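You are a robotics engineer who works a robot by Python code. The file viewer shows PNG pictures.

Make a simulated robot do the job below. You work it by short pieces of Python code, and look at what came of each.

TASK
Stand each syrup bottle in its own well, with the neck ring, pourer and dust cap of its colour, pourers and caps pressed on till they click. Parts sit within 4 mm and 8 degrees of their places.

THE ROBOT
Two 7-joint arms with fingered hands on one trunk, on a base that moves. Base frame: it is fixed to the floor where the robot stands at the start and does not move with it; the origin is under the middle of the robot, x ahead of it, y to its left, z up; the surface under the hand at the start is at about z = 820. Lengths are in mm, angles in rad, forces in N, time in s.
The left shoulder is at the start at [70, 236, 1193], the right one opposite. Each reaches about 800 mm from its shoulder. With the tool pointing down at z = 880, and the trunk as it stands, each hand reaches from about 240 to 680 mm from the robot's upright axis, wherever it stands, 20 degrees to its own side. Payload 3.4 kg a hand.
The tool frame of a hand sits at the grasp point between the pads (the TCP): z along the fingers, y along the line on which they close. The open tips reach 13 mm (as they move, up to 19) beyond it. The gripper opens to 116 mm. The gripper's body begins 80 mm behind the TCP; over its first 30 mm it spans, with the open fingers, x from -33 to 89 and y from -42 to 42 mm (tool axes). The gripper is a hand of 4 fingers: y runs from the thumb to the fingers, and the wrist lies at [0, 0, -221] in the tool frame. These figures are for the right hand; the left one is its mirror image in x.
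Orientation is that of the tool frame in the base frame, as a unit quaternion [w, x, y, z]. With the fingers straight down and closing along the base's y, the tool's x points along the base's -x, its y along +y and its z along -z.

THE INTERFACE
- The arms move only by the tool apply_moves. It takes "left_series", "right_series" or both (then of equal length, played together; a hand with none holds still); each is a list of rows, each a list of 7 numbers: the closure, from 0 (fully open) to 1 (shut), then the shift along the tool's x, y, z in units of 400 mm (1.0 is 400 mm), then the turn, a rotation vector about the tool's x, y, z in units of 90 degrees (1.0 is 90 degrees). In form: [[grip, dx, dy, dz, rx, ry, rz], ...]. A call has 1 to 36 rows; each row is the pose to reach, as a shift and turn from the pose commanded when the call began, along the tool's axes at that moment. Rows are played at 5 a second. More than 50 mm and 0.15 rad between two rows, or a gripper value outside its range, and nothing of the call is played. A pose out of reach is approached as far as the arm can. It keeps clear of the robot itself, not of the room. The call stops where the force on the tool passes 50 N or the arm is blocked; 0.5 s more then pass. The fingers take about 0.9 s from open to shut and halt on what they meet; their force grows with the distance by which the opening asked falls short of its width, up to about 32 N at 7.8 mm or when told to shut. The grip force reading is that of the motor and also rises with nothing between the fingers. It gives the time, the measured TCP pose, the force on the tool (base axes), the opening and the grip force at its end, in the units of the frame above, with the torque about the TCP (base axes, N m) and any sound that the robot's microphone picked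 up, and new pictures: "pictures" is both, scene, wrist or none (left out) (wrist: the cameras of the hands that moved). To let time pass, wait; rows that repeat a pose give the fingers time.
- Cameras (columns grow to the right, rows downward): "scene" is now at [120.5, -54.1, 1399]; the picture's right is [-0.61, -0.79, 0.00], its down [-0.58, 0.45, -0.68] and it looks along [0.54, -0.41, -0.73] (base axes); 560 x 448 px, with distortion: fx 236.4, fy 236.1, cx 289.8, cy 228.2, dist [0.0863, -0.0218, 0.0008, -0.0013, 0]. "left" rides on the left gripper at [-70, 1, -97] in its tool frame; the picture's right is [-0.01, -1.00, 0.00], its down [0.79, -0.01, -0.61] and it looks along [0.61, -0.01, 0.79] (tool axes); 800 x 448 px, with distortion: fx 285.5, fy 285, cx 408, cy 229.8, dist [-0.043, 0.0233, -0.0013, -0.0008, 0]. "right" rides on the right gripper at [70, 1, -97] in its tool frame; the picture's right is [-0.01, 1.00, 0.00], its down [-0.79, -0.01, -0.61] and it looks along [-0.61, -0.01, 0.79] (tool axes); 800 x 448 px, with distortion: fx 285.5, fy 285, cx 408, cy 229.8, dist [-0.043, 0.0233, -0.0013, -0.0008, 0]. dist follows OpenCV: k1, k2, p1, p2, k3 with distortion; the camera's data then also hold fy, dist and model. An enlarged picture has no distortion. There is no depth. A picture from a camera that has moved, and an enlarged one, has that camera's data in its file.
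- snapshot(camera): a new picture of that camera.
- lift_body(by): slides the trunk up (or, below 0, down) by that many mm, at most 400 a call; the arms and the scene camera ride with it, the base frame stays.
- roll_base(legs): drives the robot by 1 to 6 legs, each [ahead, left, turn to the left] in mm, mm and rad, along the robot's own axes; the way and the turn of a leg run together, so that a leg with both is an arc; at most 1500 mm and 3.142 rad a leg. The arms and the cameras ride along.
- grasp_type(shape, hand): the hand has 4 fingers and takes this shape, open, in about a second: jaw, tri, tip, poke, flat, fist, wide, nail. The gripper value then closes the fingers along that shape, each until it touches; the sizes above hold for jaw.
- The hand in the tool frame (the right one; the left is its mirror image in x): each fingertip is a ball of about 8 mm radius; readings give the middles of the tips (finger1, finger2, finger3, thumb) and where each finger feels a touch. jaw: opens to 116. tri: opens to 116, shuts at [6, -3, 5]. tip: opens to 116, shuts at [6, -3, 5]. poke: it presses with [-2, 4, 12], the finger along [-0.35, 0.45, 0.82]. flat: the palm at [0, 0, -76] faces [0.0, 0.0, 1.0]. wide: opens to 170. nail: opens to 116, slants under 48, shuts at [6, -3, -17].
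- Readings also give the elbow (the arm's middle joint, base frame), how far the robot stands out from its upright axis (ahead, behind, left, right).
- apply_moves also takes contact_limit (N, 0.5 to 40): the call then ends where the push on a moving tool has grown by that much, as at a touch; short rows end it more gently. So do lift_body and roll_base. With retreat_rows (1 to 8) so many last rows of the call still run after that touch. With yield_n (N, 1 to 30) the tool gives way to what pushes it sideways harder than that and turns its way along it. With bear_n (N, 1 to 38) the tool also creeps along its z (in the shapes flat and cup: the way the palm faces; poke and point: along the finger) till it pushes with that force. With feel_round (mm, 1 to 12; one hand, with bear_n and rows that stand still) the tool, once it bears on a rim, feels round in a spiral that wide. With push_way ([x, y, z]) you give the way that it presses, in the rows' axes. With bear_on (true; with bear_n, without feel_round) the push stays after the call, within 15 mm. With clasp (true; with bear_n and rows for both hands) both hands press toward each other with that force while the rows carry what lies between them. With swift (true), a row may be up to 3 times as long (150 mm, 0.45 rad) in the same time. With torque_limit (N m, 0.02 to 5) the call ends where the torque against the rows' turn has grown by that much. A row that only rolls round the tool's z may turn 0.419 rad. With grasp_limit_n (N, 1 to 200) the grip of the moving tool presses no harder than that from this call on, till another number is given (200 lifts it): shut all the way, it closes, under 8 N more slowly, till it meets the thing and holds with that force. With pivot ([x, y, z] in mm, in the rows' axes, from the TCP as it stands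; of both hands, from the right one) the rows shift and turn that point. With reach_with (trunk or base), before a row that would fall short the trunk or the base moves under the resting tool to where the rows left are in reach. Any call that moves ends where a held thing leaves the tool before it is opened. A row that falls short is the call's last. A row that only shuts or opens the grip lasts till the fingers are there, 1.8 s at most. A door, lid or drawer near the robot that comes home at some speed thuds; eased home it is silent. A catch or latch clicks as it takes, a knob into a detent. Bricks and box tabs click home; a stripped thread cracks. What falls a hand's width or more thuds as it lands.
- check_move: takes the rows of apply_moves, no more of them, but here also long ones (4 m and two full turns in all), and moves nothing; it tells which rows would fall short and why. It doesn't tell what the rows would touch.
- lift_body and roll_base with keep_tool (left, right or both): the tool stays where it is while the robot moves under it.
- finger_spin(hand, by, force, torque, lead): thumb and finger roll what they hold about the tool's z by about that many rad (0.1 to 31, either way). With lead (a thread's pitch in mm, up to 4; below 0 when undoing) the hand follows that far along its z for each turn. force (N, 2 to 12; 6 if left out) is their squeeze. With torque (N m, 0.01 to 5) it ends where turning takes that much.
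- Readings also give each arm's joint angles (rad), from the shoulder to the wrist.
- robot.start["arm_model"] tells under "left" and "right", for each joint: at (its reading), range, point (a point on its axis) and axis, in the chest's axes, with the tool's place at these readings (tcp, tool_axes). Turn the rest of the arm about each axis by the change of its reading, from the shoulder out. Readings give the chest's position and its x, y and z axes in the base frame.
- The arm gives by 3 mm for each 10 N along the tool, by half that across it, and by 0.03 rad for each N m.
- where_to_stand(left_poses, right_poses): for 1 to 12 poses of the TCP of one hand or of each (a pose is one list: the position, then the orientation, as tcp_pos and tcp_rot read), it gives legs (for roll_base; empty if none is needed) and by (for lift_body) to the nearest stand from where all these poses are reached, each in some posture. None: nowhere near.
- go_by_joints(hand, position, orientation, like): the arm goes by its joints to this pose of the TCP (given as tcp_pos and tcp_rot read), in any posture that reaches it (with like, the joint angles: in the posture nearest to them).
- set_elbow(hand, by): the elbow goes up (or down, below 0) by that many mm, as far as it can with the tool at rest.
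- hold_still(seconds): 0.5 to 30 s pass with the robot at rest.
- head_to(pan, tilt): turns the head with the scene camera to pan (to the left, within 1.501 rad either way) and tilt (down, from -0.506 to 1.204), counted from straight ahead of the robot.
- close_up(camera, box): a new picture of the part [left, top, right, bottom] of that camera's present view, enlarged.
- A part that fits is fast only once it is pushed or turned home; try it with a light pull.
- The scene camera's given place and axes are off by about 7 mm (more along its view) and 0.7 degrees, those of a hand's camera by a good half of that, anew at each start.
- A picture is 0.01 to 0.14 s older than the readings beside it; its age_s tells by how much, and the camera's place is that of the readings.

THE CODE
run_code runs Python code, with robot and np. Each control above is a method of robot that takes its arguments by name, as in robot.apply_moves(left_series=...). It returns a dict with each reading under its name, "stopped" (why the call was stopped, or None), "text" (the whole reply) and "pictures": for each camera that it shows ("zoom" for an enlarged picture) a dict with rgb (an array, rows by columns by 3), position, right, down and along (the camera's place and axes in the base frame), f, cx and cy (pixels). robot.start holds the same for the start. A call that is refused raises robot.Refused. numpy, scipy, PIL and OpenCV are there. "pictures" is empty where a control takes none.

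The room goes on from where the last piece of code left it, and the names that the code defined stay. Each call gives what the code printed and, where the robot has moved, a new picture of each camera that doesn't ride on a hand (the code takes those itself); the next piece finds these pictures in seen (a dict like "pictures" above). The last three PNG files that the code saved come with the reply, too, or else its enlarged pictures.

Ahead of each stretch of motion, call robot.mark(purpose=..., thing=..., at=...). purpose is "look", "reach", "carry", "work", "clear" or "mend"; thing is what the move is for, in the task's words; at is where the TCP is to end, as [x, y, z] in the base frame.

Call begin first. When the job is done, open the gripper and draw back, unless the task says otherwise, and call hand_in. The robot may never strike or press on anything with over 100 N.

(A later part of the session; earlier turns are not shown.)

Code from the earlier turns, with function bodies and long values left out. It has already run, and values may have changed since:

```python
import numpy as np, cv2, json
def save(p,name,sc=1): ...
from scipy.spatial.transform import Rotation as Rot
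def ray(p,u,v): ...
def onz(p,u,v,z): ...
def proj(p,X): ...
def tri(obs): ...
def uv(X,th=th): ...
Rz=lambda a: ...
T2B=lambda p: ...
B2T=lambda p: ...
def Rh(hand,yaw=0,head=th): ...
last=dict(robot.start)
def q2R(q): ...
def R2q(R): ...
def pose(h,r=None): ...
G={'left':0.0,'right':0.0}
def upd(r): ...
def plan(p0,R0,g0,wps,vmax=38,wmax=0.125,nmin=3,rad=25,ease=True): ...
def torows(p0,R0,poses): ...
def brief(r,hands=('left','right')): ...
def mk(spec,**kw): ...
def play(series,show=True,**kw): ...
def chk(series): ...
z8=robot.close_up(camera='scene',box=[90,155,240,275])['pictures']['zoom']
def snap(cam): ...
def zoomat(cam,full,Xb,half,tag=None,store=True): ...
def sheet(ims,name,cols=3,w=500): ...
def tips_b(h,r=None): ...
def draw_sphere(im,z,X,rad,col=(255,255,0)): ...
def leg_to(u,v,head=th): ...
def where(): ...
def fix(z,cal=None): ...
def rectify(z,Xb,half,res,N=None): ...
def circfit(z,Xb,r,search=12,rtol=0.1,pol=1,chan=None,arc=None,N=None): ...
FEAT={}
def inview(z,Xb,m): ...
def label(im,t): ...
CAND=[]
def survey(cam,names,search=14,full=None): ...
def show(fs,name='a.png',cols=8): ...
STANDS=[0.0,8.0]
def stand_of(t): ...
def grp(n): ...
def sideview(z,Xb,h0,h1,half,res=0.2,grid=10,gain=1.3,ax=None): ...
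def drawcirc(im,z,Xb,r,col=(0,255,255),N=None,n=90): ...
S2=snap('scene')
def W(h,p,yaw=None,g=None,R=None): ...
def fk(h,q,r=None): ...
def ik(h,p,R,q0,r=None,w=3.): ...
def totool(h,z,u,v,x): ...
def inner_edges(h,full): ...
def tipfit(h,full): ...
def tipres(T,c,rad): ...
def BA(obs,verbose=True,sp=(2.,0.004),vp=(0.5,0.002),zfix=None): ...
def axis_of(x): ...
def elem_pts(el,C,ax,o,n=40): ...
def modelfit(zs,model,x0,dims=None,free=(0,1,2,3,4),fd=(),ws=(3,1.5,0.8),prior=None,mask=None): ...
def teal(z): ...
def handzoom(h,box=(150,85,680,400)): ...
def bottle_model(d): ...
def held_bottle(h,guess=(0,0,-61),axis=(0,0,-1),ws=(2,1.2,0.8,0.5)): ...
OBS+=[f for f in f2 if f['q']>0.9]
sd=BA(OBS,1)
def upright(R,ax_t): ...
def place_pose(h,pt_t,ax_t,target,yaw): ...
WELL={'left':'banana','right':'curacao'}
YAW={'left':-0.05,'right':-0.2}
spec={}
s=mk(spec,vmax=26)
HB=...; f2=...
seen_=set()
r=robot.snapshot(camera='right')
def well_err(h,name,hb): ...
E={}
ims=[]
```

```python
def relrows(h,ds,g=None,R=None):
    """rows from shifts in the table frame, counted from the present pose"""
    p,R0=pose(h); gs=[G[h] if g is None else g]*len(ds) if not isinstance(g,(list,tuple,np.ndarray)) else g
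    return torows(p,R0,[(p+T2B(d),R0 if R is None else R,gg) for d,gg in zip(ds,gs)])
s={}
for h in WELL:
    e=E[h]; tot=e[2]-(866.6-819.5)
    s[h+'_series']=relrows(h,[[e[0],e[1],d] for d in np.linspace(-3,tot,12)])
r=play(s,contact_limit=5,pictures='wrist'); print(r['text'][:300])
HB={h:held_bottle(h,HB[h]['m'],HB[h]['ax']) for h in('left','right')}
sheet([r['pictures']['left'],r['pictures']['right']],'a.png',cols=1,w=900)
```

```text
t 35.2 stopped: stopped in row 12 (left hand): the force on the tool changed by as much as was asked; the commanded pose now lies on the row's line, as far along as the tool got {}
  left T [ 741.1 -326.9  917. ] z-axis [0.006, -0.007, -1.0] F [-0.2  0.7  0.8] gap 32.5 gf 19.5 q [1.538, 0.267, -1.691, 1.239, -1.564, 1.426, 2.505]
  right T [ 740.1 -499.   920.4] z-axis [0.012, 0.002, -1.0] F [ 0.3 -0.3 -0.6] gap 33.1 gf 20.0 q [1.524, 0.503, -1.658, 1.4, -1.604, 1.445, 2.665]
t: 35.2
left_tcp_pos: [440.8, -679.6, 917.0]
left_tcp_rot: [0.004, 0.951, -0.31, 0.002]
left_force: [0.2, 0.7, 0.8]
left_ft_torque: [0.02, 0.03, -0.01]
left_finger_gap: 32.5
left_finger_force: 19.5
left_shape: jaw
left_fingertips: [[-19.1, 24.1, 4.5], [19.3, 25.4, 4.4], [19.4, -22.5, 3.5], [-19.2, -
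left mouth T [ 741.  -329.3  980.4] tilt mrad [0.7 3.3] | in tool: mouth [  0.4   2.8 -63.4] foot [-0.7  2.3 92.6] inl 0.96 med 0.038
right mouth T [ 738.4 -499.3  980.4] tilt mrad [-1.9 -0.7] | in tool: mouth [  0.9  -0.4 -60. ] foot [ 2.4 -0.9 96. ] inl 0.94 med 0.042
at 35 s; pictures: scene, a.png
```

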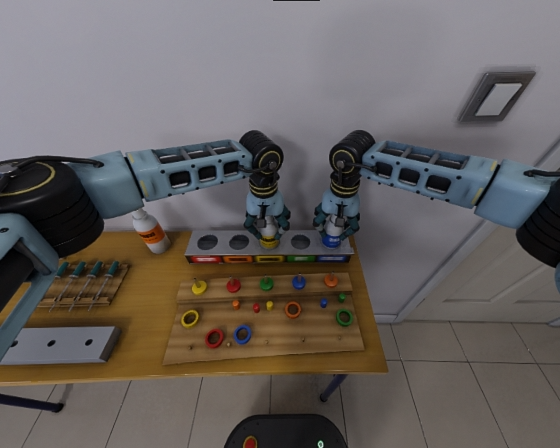

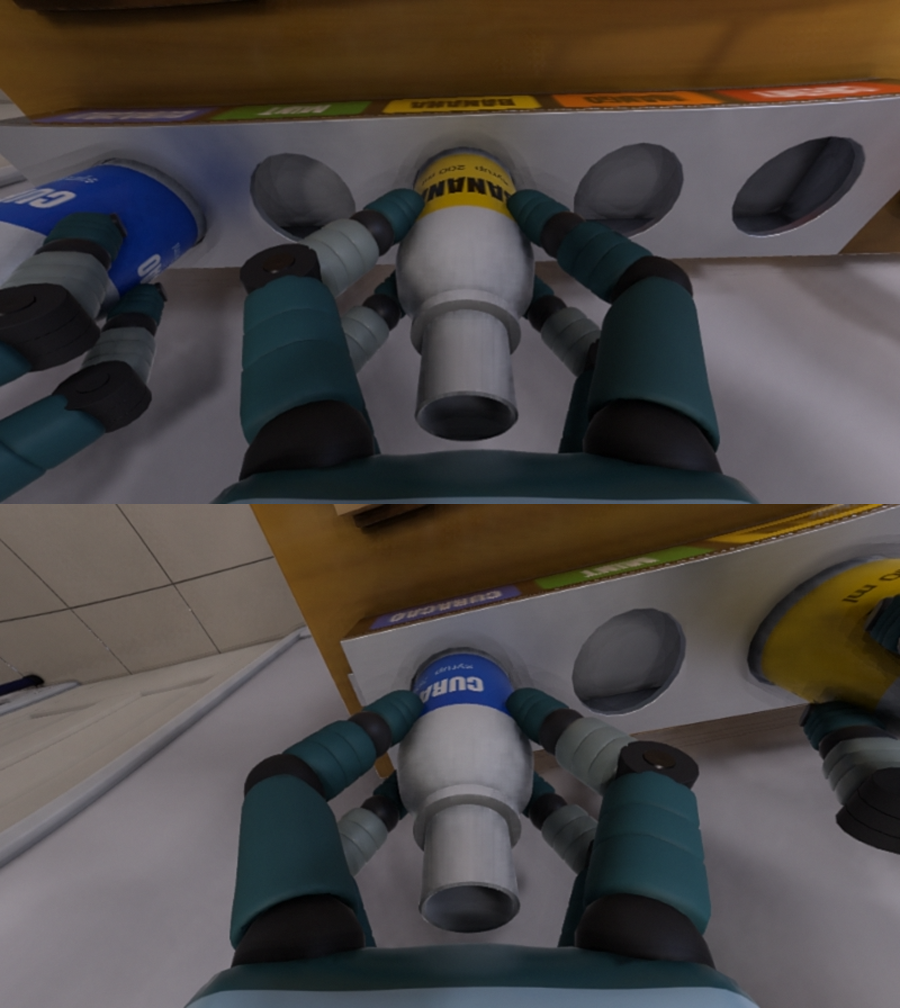

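```python
z8['cam']='scene'
X,e=tri([(fix(z8),668/1.8,210/1.8),(fix(S2),628/2,450/2)]); print('skewer bead',B2T(X),e)
robot.mark(purpose='clear',thing='curacao and banana syrup bottles',at=T2B([740,-500,1030]).tolist())
r=play({'left_series':[[0.4,0,0,0,0,0,0]],'right_series':[[0.4,0,0,0,0,0,0]]})
pl=B2T(pose('left')[0]); pr=B2T(pose('right')[0])
# next stand (220,230): shift (+18,+599)
s=mk({'right':[W('right',[pr[0],pr[1],1012]),W('right',[pr[0]-10,pr[1]+8,1030],-0.1),W('right',[655,-420,1035],0.4)],
      'left':[W('left',[pl[0],pl[1],1012]),W('left',[pl[0]-3,pl[1]+15,1030]),W('left',[700,-130,1035],-0.1)]},vmax=32)
r=robot.check_move(**s); print(r['text'][:30], len(s['left_series']))
if 'every row is in reach' in r['text']:
    r=play(s,pictures='wrist'); sheet([r['pictures']['left'],r['pictures']['right']],'a.png',cols=1,w=900)
```

```text
skewer bead [752.6 265.4 931.1] [0.42864978956328, 0.4286497895633316]
t 36.9 stopped: None {}
  left T [ 740.9 -326.7  917.1] z-axis [0.006, -0.007, -1.0] F [-0.4 -0.3  1.2] gap 69.3 gf 0.1 q [1.538, 0.267, -1.691, 1.243, -1.564, 1.426, 2.506]
  right T [ 738.1 -498.4  920.3] z-axis [0.012, 0.002, -1.0] F [-0.4  0.4  0.2] gap 69.2 gf 0.1 q [1.524, 0.504, -1.658, 1.401, -1.604, 1.445, 2.665]
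every row is in reach
left fin 12
t 40.6 stopped: None {}
  right T [ 654.1 -421.  1034.1] z-axis [0.0, -0.004, -1.0] F [-0.7  0.9  0.1] gap 69.2 gf 0.0 q [1.689, 0.435, -1.518, 1.674, -1.457, 1.663, 2.409]
  left T [ 699.  -133.8 1037.6] z-axis [-0.001, -0.004, -1.0] F [0.4 0.6 0.2] gap 69.3 gf 0.0 q [1.724, 0.902, -1.566, 1.679, -1.461, 1.682, 2.267]
at 41 s; pictures: scene, a.png
```

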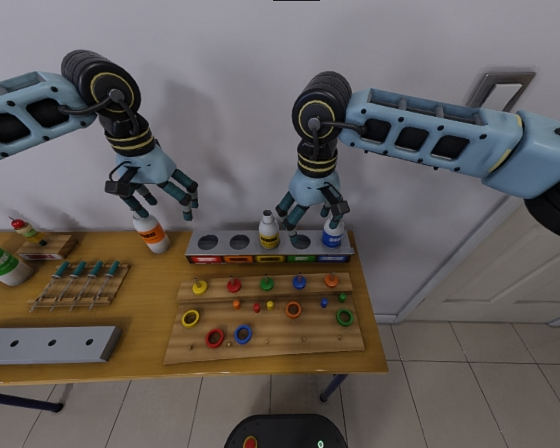

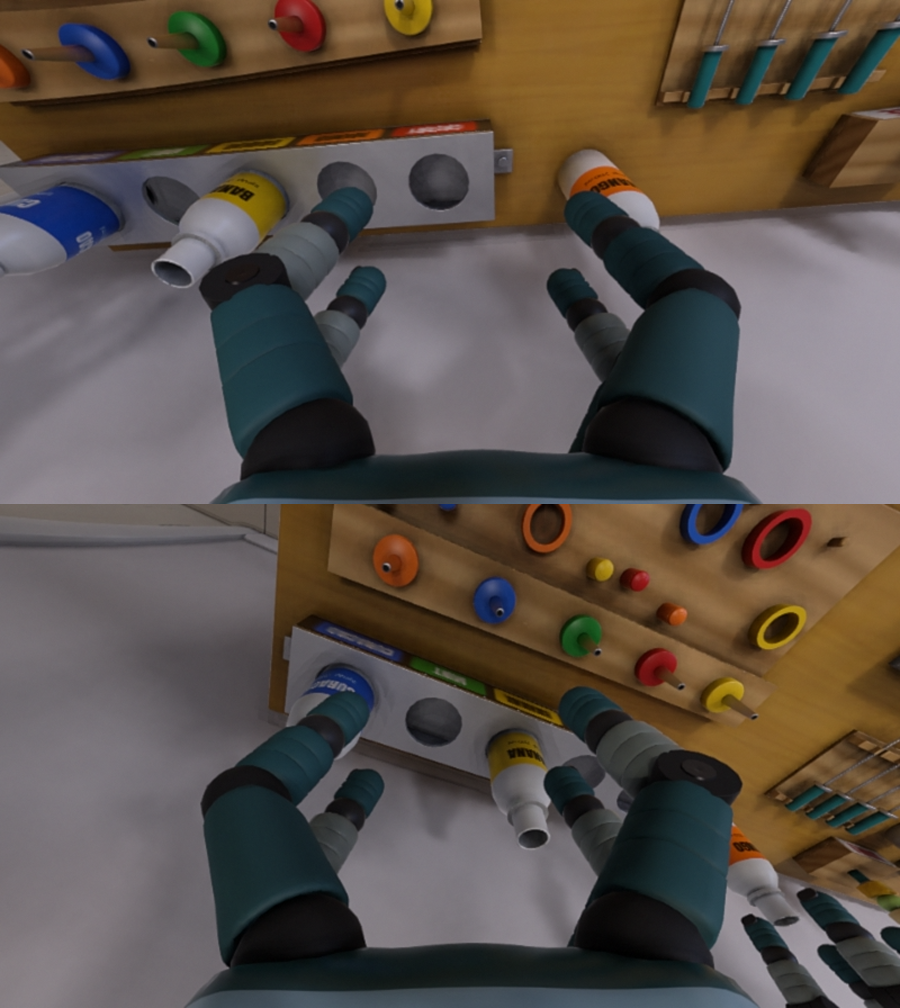

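```python
FEAT['neck_banana']=[np.array([741,-329.3,980.]),10.92]; FEAT['neck_curacao']=[np.array([740,-499.5,980.]),10.92]
sp=[n for n in FEAT if n.startswith('spout')]
fs=survey('right',sp+['ring_yellow','ring_red','well_mint','neck_banana'],search=4)+survey('left',sp+['well_cherry','neck_banana'],search=4)+survey('scene',['neck_banana','neck_curacao','well_mint','well_cherry','ring_green','ring_red','spout_orange','spout_yellow'],search=4)
show(fs,'b.png')
OBS+=[f for f in fs if f['q']>0.85]
Rf=fix(snap('right')); Lf=fix(snap('left')); Sf=fix(snap('scene'))
PZ=dict(pr=zoomat('right',Rf,T2B(FEAT['spout_yellow'][0]-[0,0,25]),48),pl=zoomat('left',Lf,T2B(FEAT['spout_blue'][0]-[0,0,25]),60),
        rr=zoomat('right',Rf,T2B(FEAT['ring_yellow'][0]),48),cr=zoomat('right',Rf,T2B([575,-275,840]),55),
        cs=zoomat('scene',Sf,T2B([580,-290,840]),47),cs2=zoomat('scene',Sf,T2B([580,-450,840]),47))
sheet(list(PZ.values()),'a.png',cols=2,w=750)
```

```text
at 41 s; pictures: b.png, a.png
```

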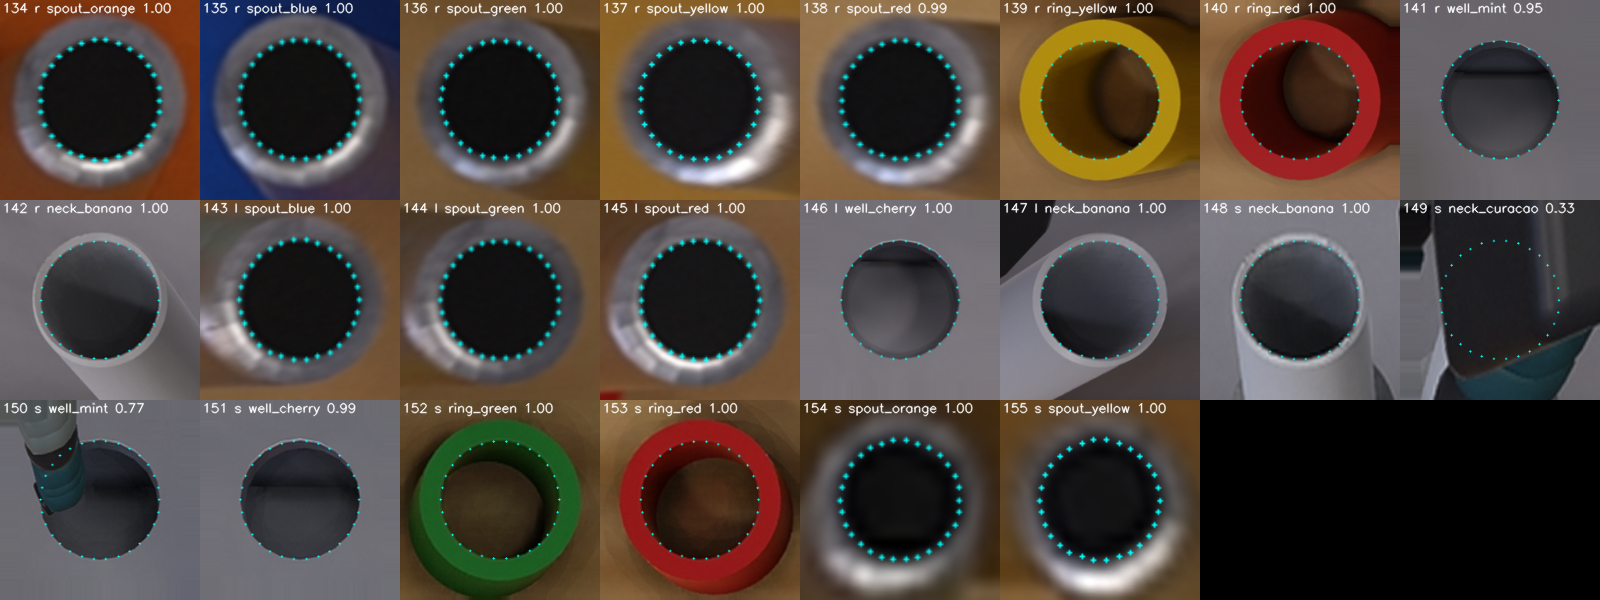

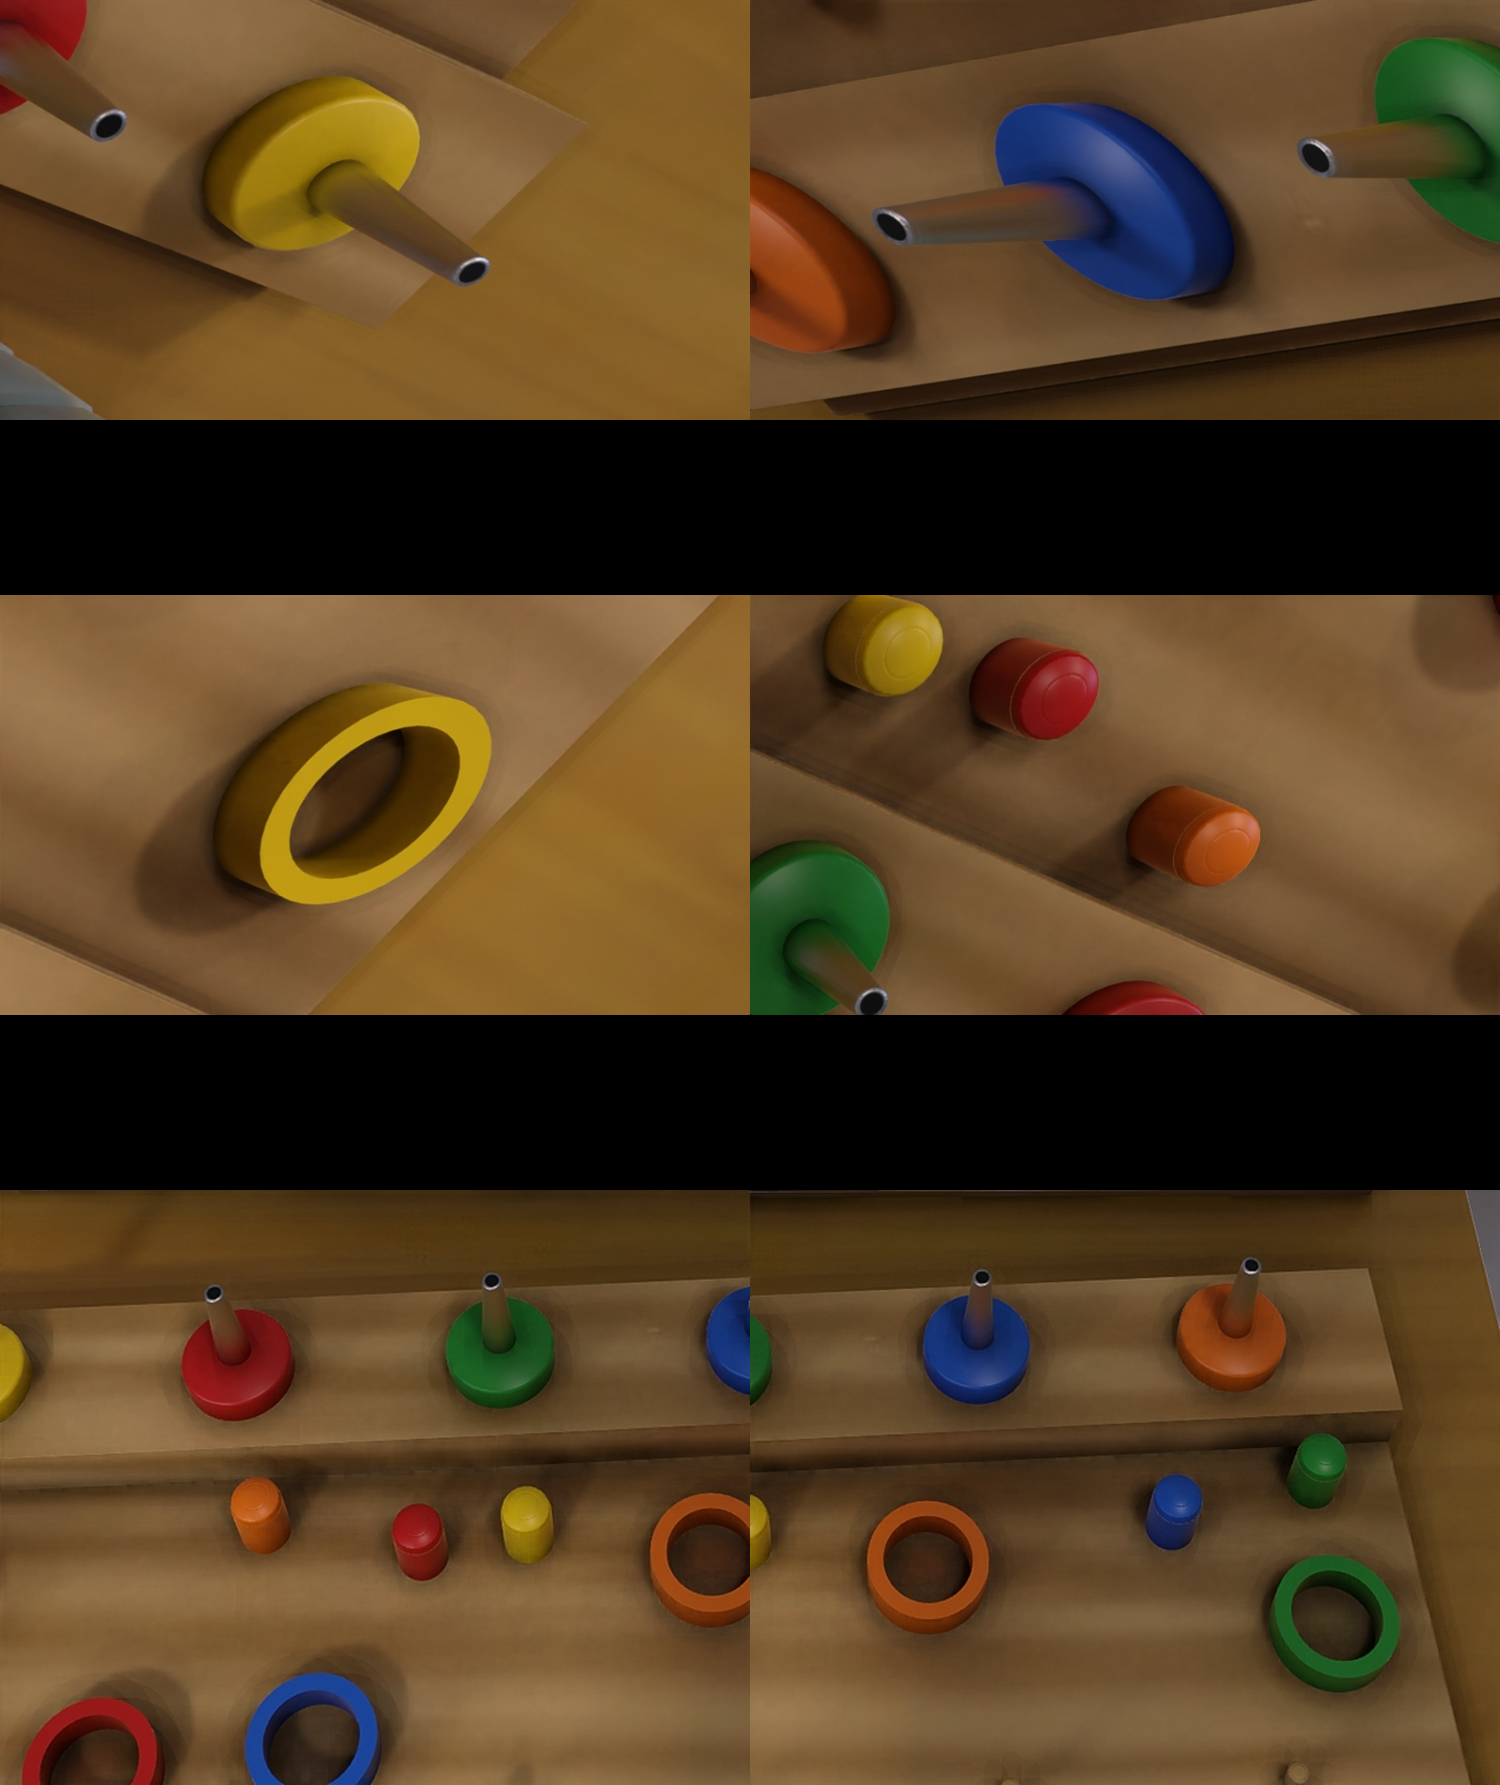

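```python
lg=leg_to(218,240,-0.583); print(lg)
robot.mark(purpose='reach',thing='mint syrup bottle',at=T2B([*FEAT['mouth_mint'][0][:2],915]).tolist())
STANDS.append(last['t']+0.1)
r=upd(robot.roll_base(legs=[lg])); brief(r); where()
f2=survey('scene',['mouth_mint','mouth_cherry','mouth_mango','hole0','hole3','well_cherry'],search=5)+survey('right',['mouth_mint','mouth_cherry','mouth_mango','well_cherry'],search=5)+survey('left',['mouth_mint','mouth_cherry'],search=5)
show(f2,'b.png')
sheet([snap('left'),snap('right')],'a.png',cols=1,w=900)
```

```text
[12.497624666471593, 609.2088966038759, 0.007000000000000006]
t 44.7 stopped: None {}
  left T [ 707.5  484.3 1036.9] z-axis [-0.002, -0.007, -1.0] F [ 0.2  0.  -0.4] gap 69.3 gf 0.1 q [1.724, 0.902, -1.566, 1.679, -1.461, 1.682, 2.267]
  right T [ 667.6  195.  1033.6] z-axis [-0.002, -0.005, -1.0] F [-0.5  0.2 -0.6] gap 69.2 gf 0.1 q [1.691, 0.435, -1.518, 1.674, -1.456, 1.663, 2.407]
base T [209.6 239.5   0. ] heading -0.577 chest [ 216.   239.3 1193.6]
at 45 s; pictures: scene, b.png, a.png
```

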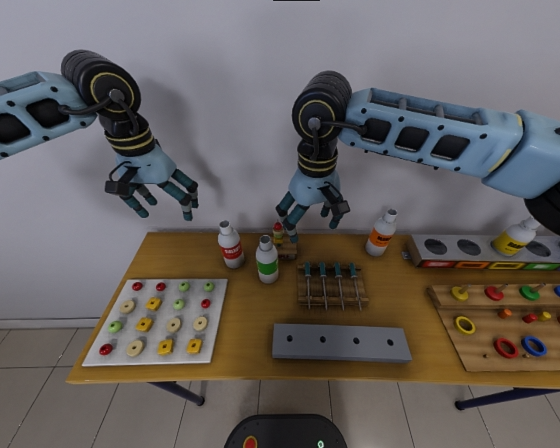

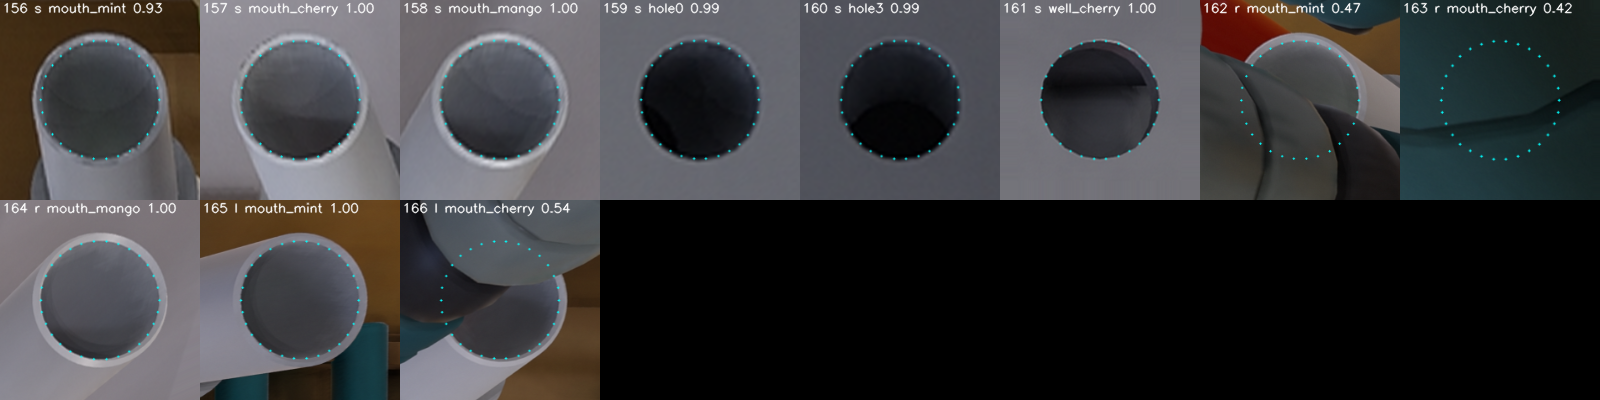

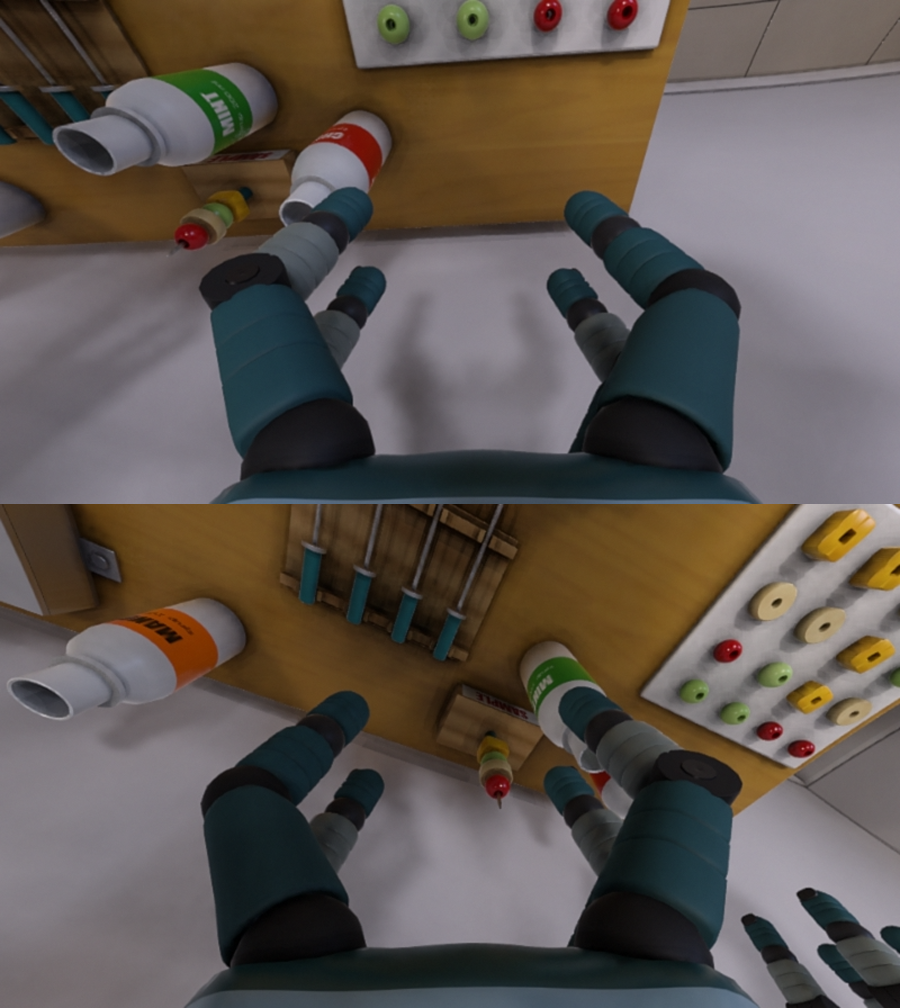

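```python
OBS+=[f for f in f2 if f['q']>0.9]
sd=BA(OBS,1)
MOUNT={'right':np.array([70.2,1.1,-97.0]),'left':np.array([-69.8,1.2,-97.3])}
_pose_raw=pose
_pc={}
def pose(h,r=None):
    """TCP pose; for the present one, the mean of the TCP reading and of the hand camera's place"""
    if r is not None: return _pose_raw(h,r)
    p,R=_pose_raw(h); k=(h,last['t'])
    if k not in _pc:
        z=robot.snapshot(camera=h)['pictures'][h]; _pc[k]=np.array(z['position'])-R@MOUNT[h]
    return 0.45*p+0.55*_pc[k],R
m=FEAT['mouth_mint'][0]; ch=FEAT['mouth_cherry'][0]; print(m,ch)
s=mk({'right':[W('right',[m[0],m[1]-4,1018],0.45),W('right',[m[0],m[1],985],0.45),W('right',[m[0],m[1],915],0.45)]},vmax=28,rad=18)
r=robot.check_move(**s); print(r['text'][:30], len(s['right_series']))
if 'every row is in reach' in r['text']:
    r=play(s); p,R=pose('right')
    HB['right']=held_bottle('right',R.T@(T2B(m)-p)); sheet(HB['right']['ims'],'a.png',cols=2,w=700)
    off=np.linalg.norm(HB['right']['m'][:2])
    if off<2.5 and HB['right']['inl']>0.85:
        r=play({'right_series':[[1,0,0,0,0,0,0]]},grasp_limit_n=20); print(r.get('right_touch'))
```

```text
scene [1.4 7.  4.7] [-0.9 13.7 -1.1] sd [0.7 1.  0.8] [1.8 1.5 1.4]
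left [-2.5 -3.1 -6.1] [ 1.8 -2.8 -3. ] sd [0.4 0.4 0.7] [2.  1.8 1.4]
right [-2.2 -1.3 -7. ] [ 2.1 -0.9  6.8] sd [0.3 0.3 0.7] [1.5 1.4 1.4]
{'hole': ([850.5, 6.26], 0.9), 'mouth': ([975.49, 10.93], 0.6), 'neck': ([980.48, 10.92], 0.7), 'ring': ([838.64, 13.14], 0.8), 'spout': ([896.6, 1.9], 0.7), 'well': ([866.34, 27.29], 0.7)}
stand 0 [0.5 0.4 0.8] sd [0.9 1.  1.7]
stand 1 [ 0.5 -0.4  0.3] sd [0.8 0.7 1.4]
stand 2 [-0.3  0.5  0.4] sd [1.  1.1 1.6]
('left', 44.7) [-0.2  0.  -0.3  0.1 -1.5 -0.4] n 1 rms 0.05
('right', 44.7) [ 0.1 -0.   0.1 -0.1  0.6  0. ] n 1 rms 0.02
('scene', 44.7) [-0.1 -0.   0.1  0.1 -0.6 -0.2] n 6 rms 0.08
rms 0.07 worst [(42, 'mouth_mango', 0.2), (101, 'well_mango', 0.2), (64, 'well_mango', 0.2), (82, 'well_curacao', 0.2)]
[673.7 290.2 975.5] [718.8 386.8 975.5]
every row is in reach
right fi 9
t 47.1 stopped: None {}
  right T [673.5 289.1 914.4] z-axis [0.0, -0.004, -1.0] F [ 0.8  0.3 -0.8] gap 69.2 gf 0.1 q [1.51, 0.101, -1.667, 1.375, -1.616, 1.457, 2.409]
right mouth T [673.1 288.4 975.6] tilt mrad [-0.9  0.2] | in tool: mouth [  0.9   0.4 -60.7] foot [ 0.5  0.9 95.3] inl 0.99 med 0.033
t 49.1 stopped: None {}
  right T [674.6 289.3 915.2] z-axis [0.002, -0.003, -1.0] F [ 0.1 -1.   0.2] gap 33.9 gf 14.7 q [1.508, 0.101, -1.669, 1.375, -1.618, 1.457, 2.409]
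[[15.4, 21.3, 3.5], [-15.0, 20.4, 4.2], [-15.9, -20.0, 4.6], [15.3, -18.5, 3.7]]
at 49 s; pictures: scene, a.png
```

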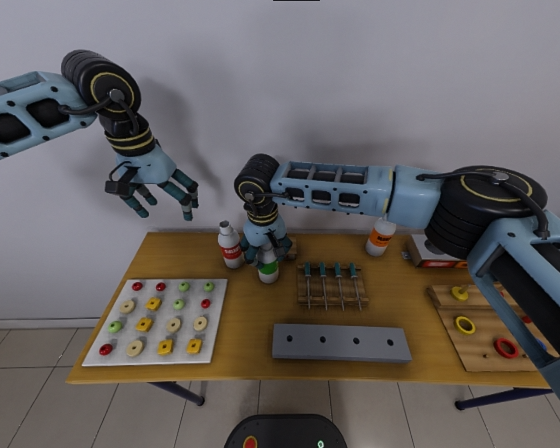

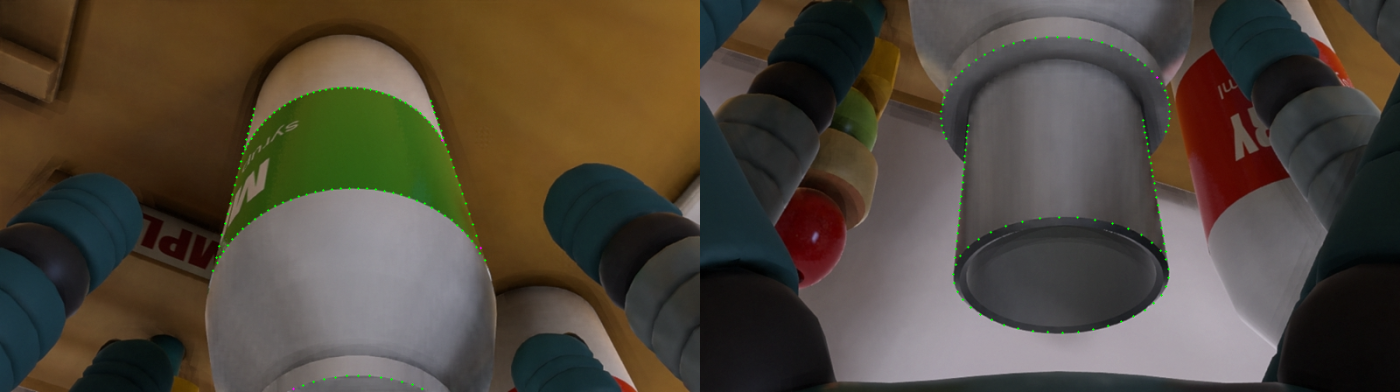

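```python
def sync(parts):
    """parts: hand -> (delay in rows, list of poses)"""
    N=max(d+len(v) for d,v in parts.values()); out={}
    for h,(d,v) in parts.items():
        p,R=pose(h); v=[(p,R,G[h])]*d+list(v); v=v+[v[-1]]*(N-len(v)); out[h+'_series']=torows(p,R,v)
    return out
def pl_(h,wps,**kw): return plan(*pose(h),G[h],wps,**kw)
def ok(s):
    r=robot.check_move(**s); good='every row is in reach' in r['text']
    if not good: print(r['text'])
    return good
pr=B2T(pose('right')[0])
a=pl_('right',[W('right',[pr[0],pr[1],1010]),W('right',[pr[0],pr[1]-25,1100],0.4),W('right',[724,60,1100],0.0)],vmax=32)
b_=pl_('left',[W('left',[ch[0],ch[1]+4,1018],-0.05),W('left',[ch[0],ch[1],985],-0.05),W('left',[ch[0],ch[1],915],-0.05)],vmax=28,rad=18)
s=sync({'right':(0,a),'left':(9,b_)}); print(len(a),len(b_))
for i in range(7,14): print(B2T(a[min(i,len(a)-1)][0]),B2T(b_[i-9][0]) if i>=9 else None)
if ok(s):
    robot.mark(purpose='reach',thing='cherry syrup bottle, while the mint bottle is lifted',at=T2B([ch[0],ch[1],915]).tolist())
    r=play(s); p,R=pose('left')
    HB['left']=held_bottle('left',R.T@(T2B(ch)-p)); HB['right']=held_bottle('right',HB['right']['m']); sheet(HB['left']['ims']+HB['right']['ims'],'a.png',cols=2,w=700)
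    off=np.linalg.norm(HB['left']['m'][:2])
    if off<2.5 and HB['left']['inl']>0.85:
        r=play({'left_series':[[1,0,0,0,0,0,0]]},grasp_limit_n=20); print(r.get('left_touch'))
```

```text
15 10
[ 681.4  234.4 1100. ] None
[ 688.6  204.7 1100. ] None
[ 695.9  175.1 1100. ] [ 708.7  475.8 1035.3]
[ 703.1  145.4 1100. ] [ 710.9  457.6 1031.6]
[ 710.4  115.8 1100. ] [ 713.8  433.3 1026.7]
[ 717.6   86.1 1100. ] [ 716.7  409.  1021.7]
[ 722.    68.3 1100. ] [ 718.6  391.7 1010.2]
t 54.5 stopped: None {}
  right T [ 723.4   60.3 1099.8] z-axis [0.004, 0.001, -1.0] F [-0.1  0.7  0.1] gap 33.3 gf 19.4 q [1.773, 0.688, -1.452, 1.529, -1.424, 1.817, 2.447]
  left T [718.8 386.3 914.8] z-axis [0.002, 0.001, -1.0] F [-0.1  0.2 -0.9] gap 69.3 gf 0.1 q [1.511, 0.632, -1.658, 1.587, -1.625, 1.445, 2.471]
left mouth T [719.2 386.9 975.3] tilt mrad [-2.9  1.4] | in tool: mouth [  0.3  -0.3 -60.5] foot [ 0.5  0.  95.5] inl 0.98 med 0.033
right mouth T [ 722.3   61.  1161.3] tilt mrad [3.5 0.3] | in tool: mouth [  0.8   0.9 -61.4] foot [ 1.9  0.7 94.6] inl 0.98 med 0.031
t 56.6 stopped: None {}
  left T [718.8 386.3 914.6] z-axis [0.002, 0.001, -1.0] F [-0.4 -0.5  0. ] gap 32.6 gf 20.0 q [1.51, 0.632, -1.658, 1.587, -1.627, 1.445, 2.471]
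[[-15.0, 20.9, 5.6], [15.2, 21.8, 5.0], [15.1, -20.0, 4.1], [-15.8, -18.0, 4.4]]
at 57 s; pictures: scene, a.png
```

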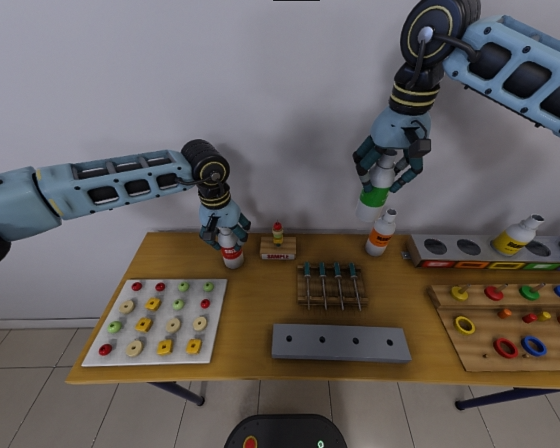

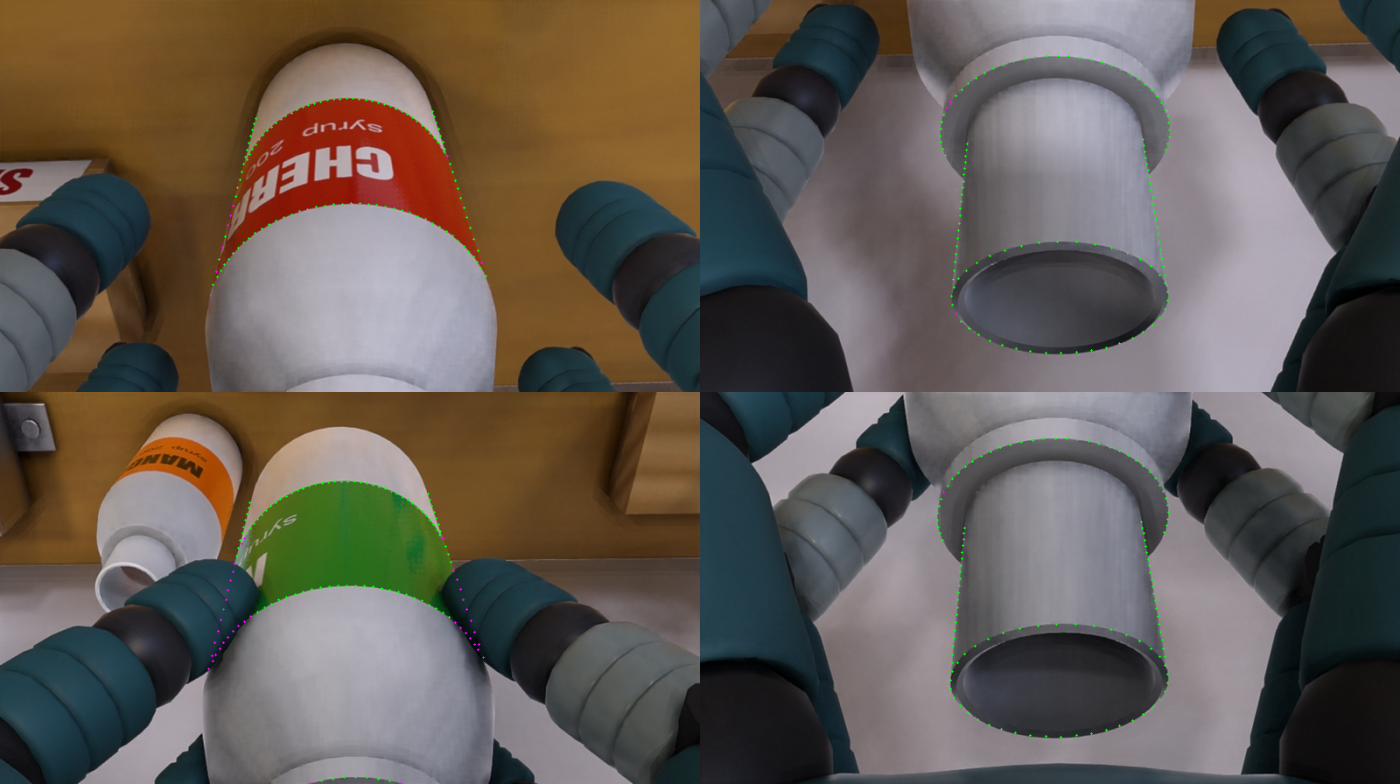

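```python
pl=B2T(pose('left')[0])
s=mk({'left':[W('left',[pl[0],pl[1],1030]),W('left',[pl[0]+2,pl[1]-15,1098]),W('left',[724,315,1098],-0.05)]},vmax=32)
if ok(s):
    robot.mark(purpose='carry',thing='mint and cherry syrup bottles',at=T2B([740,-415,919]).tolist())
    r=play(s)
    lg=leg_to(225,-232,-0.582); print(lg)
    STANDS.append(last['t']+0.1)
    r=upd(robot.roll_base(legs=[lg])); brief(r); where()
    allf=[n for n in FEAT if n.split('_')[0] in('ring','spout')]
    f2=survey('scene',allf+['mouth_mango','neck_banana','neck_curacao','well_cherry','well_mango','well_mint'],search=5)+survey('right',['neck_banana','neck_curacao','well_mango'],search=5)+survey('left',['mouth_mango','well_mango','neck_banana'],search=5)
    show(f2,'b.png')
    sheet([snap('left'),snap('right')],'a.png',cols=1,w=900)
```

```text
t 60.3 stopped: None {}
  left T [ 724.5  314.8 1097.1] z-axis [0.0, 0.0, -1.0] F [-0.   0.2 -0.5] gap 32.6 gf 20.3 q [1.792, 0.375, -1.494, 1.367, -1.4, 1.765, 2.538]
[15.160841161701782, -471.5498261417535, -0.0050000000000000044]
t 64.2 stopped: None {}
  left T [ 741.6 -151.5 1097.4] z-axis [-0.001, 0.004, -1.0] F [-0.4  0.3 -0.2] gap 32.6 gf 20.5 q [1.792, 0.374, -1.494, 1.365, -1.4, 1.765, 2.536]
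  right T [ 737.  -406.3 1099. ] z-axis [0.003, 0.003, -1.0] F [-0.  -0.5 -0.2] gap 33.4 gf 20.1 q [1.77, 0.691, -1.454, 1.536, -1.426, 1.812, 2.449]
base T [ 229.1 -219.7    0. ] heading -0.59 chest [ 231.3 -221.8 1195.6]
at 64 s; pictures: scene, b.png, a.png
```

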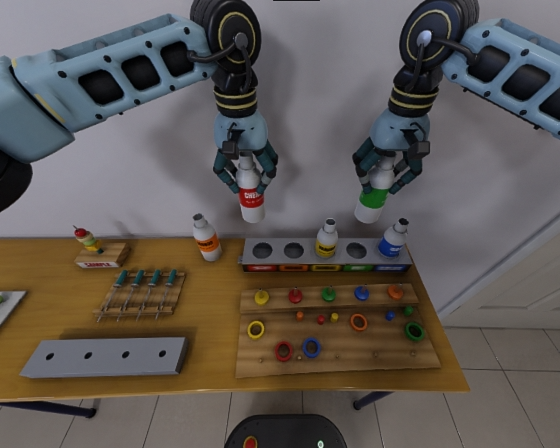

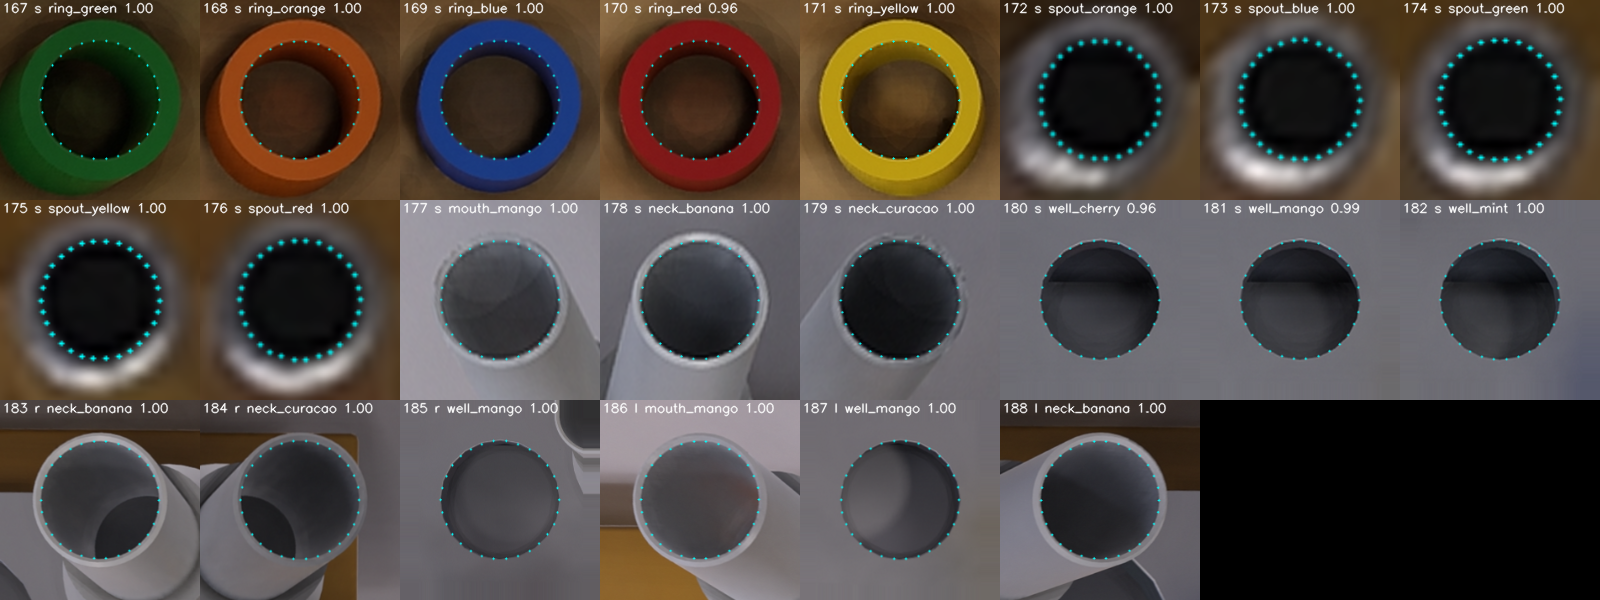

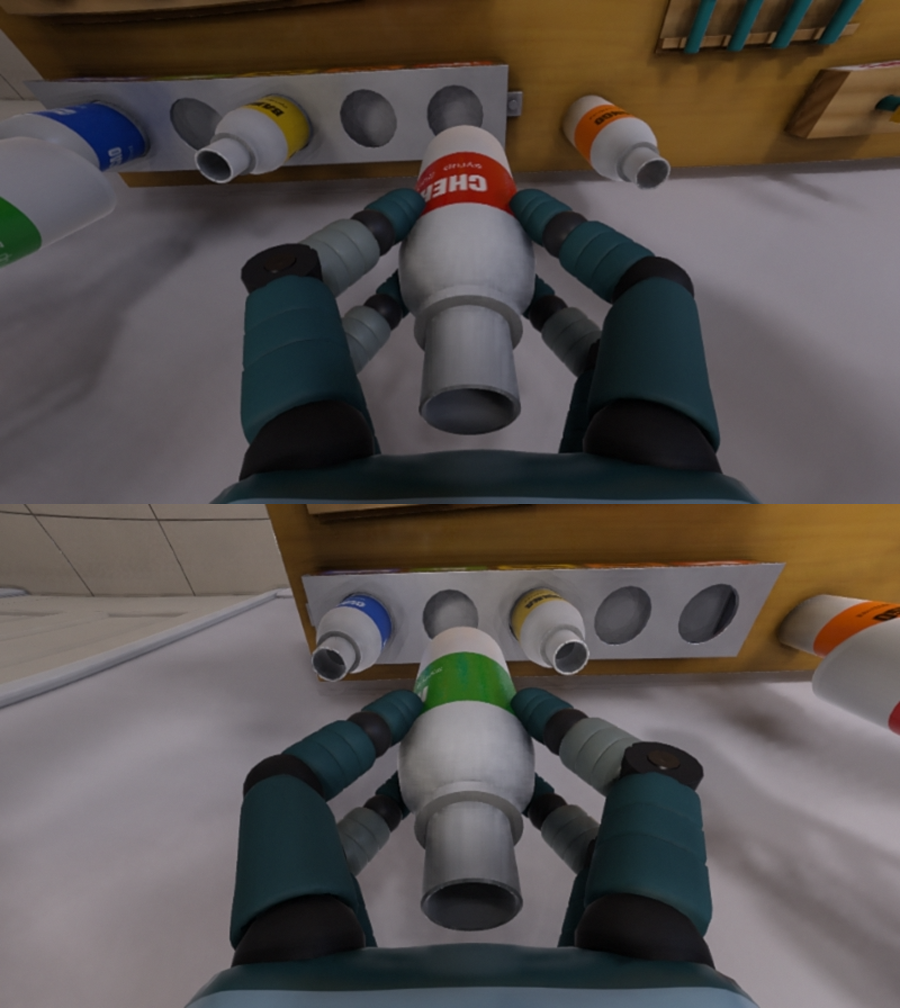

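```python
OBS+=[f for f in f2 if f['q']>0.9]
sd=BA(OBS,1)
for n,f in FEAT.items():
    if n.split('_')[0] in('well','neck','ring','spout') or n=='mouth_mango': print(n,f[0],sd.get(n))
HB={h:held_bottle(h,HB[h]['m'],HB[h]['ax']) for h in('left','right')}
WELL={'left':'cherry','right':'mint'}; YAW={'left':-0.05,'right':0.0}
spec={}
for h in WELL:
    w=FEAT['well_'+WELL[h]][0]; foot=HB[h]['m']-156*HB[h]['ax']
    p,R=place_pose(h,foot,HB[h]['ax'],w+[0,0,8],YAW[h]); spec[h]=[(p+[0,0,85],R,None),(p,R,None)]
s=mk(spec,vmax=26)
if ok(s):
    r=play(s,pictures='wrist'); sheet([r['pictures']['left'],r['pictures']['right']],'b.png',cols=1,w=900)
    HB={h:held_bottle(h,HB[h]['m'],HB[h]['ax']) for h in('left','right')}
    E={};ims=[]
    for h in WELL: E[h],im=well_err(h,WELL[h],HB[h]); ims.append(im)
    sheet(ims,'a.png',cols=2,w=700)
```

```text
scene [1.4 7.  5. ] [-0.8 13.6 -1.3] sd [0.7 0.9 0.8] [1.7 1.4 1.3]
left [-2.6 -3.2 -6.2] [ 1.8 -2.1 -3.1] sd [0.4 0.4 0.7] [1.8 1.7 1.3]
right [-2.2 -1.2 -6.8] [ 2.1 -0.7  6.6] sd [0.3 0.3 0.7] [1.5 1.3 1.3]
{'hole': ([850.53, 6.25], 0.8), 'mouth': ([975.44, 10.93], 0.6), 'neck': ([980.61, 10.92], 0.7), 'ring': ([838.75, 13.14], 0.8), 'spout': ([896.68, 1.9], 0.7), 'well': ([866.36, 27.29], 0.7)}
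stand 0 [1.1 0.2 0.3] sd [0.9 0.8 1.5]
stand 1 [ 1.1 -0.8 -0.3] sd [1.  0.8 1.3]
stand 2 [ 0.2  0.6 -0.5] sd [0.6 0.7 1.3]
stand 3 [ 0.4 -0.5 -0.2] sd [1.  1.  1.8]
('left', 64.2) [ 0.2 -0.4 -0.3  1.7  1.2  0.2] n 3 rms 0.05
('right', 64.2) [-0.3  0.3  0.  -0.5 -0.4 -0.4] n 3 rms 0.07
('scene', 64.2) [ 0.  -0.   0.2  0.2 -0.2  0.3] n 16 rms 0.05
rms 0.06 worst [(42, 'mouth_mango', 0.2), (68, 'mouth_mango', 0.2), (84, 'mouth_cherry', 0.2), (82, 'well_curacao', 0.2)]
mouth_mango [762.9 -14.6 975.4] [0.7 0.6]
ring_green [ 543.1 -507.8  838.7] [0.8 0.7]
ring_orange [ 561.5 -389.3  838.7] [0.7 0.6]
ring_blue [ 509.8 -277.7  838.7] [0.7 0.6]
ring_red [ 503.9 -218.1  838.7] [0.7 0.6]
ring_yellow [ 547.2 -156.2  838.7] [0.7 0.6]
spout_orange [ 625.6 -485.6  896.7] [0.8 0.6]
spout_blue [ 622.4 -405.7  896.7] [0.7 0.6]
spout_green [ 619.2 -325.8  896.7] [0.7 0.6]
spout_yellow [ 612.9 -165.9  896.7] [0.7 0.6]
spout_red [ 616.1 -245.8  896.7] [0.7 0.5]
well_cherry [ 741.9 -159.7  866.4] [0.7 0.6]
well_mango [ 741.5 -244.6  866.4] [0.7 0.6]
well_banana [ 740.9 -329.6  866.4] [0.8 0.6]
well_mint [ 740.4 -414.6  866.4] [0.8 0.6]
well_curacao [ 740.1 -499.8  866.4] [0.8 0.7]
neck_banana [ 740.3 -328.9  980.6] [0.6 0.5]
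neck_curacao [ 739.9 -498.1  980.6] [0.8 0.7]
left mouth T [ 743.  -153.2 1158.7] tilt mrad [ 9.2 -3.4] | in tool: mouth [  1.    1.1 -61.3] foot [-0.3  1.2 94.7] inl 0.98 med 0.031
right mouth T [ 736.  -404.5 1160.3] tilt mrad [ 1.  -2.1] | in tool: mouth [  0.6   1.4 -61.4] foot [ 1.2  1.2 94.6] inl 0.99 med 0.036
t 66.5 stopped: None {}
  left T [ 738.5 -159.8  967.1] z-axis [0.006, 0.002, -1.0] F [-0.1 -0.3 -0.3] gap 32.6 gf 19.4 q [1.592, 0.398, -1.614, 1.461, -1.559, 1.534, 2.585]
  right T [ 742.1 -415.9  969.8] z-axis [0.001, 0.002, -1.0] F [ 0.5 -1.1 -0.4] gap 33.4 gf 20.2 q [1.55, 0.754, -1.552, 1.609, -1.588, 1.571, 2.424]
left mouth T [ 740.7 -161.2 1029.5] tilt mrad [ 0.4 -1.4] | in tool: mouth [  1.6   0.9 -61.8] foot [ 0.6  1.  94.2] inl 0.98 med 0.032
right mouth T [ 741.1 -414.5 1030.5] tilt mrad [ 2.2 -0.5] | in tool: mouth [  0.5   1.2 -61.1] foot [ 1.   0.9 94.9] inl 0.98 med 0.038
left well seen [1.5 0. ] inl 0.59 foot [ 740.7 -161.   873.5] foot-well [-2.7 -1.3  7.1]
right well seen [-0.4  0.2] inl 1.00 foot [ 740.8 -414.4  874.5] foot-well [ 0.7 -0.   8.1]
at 66 s; pictures: scene, b.png, a.png
```

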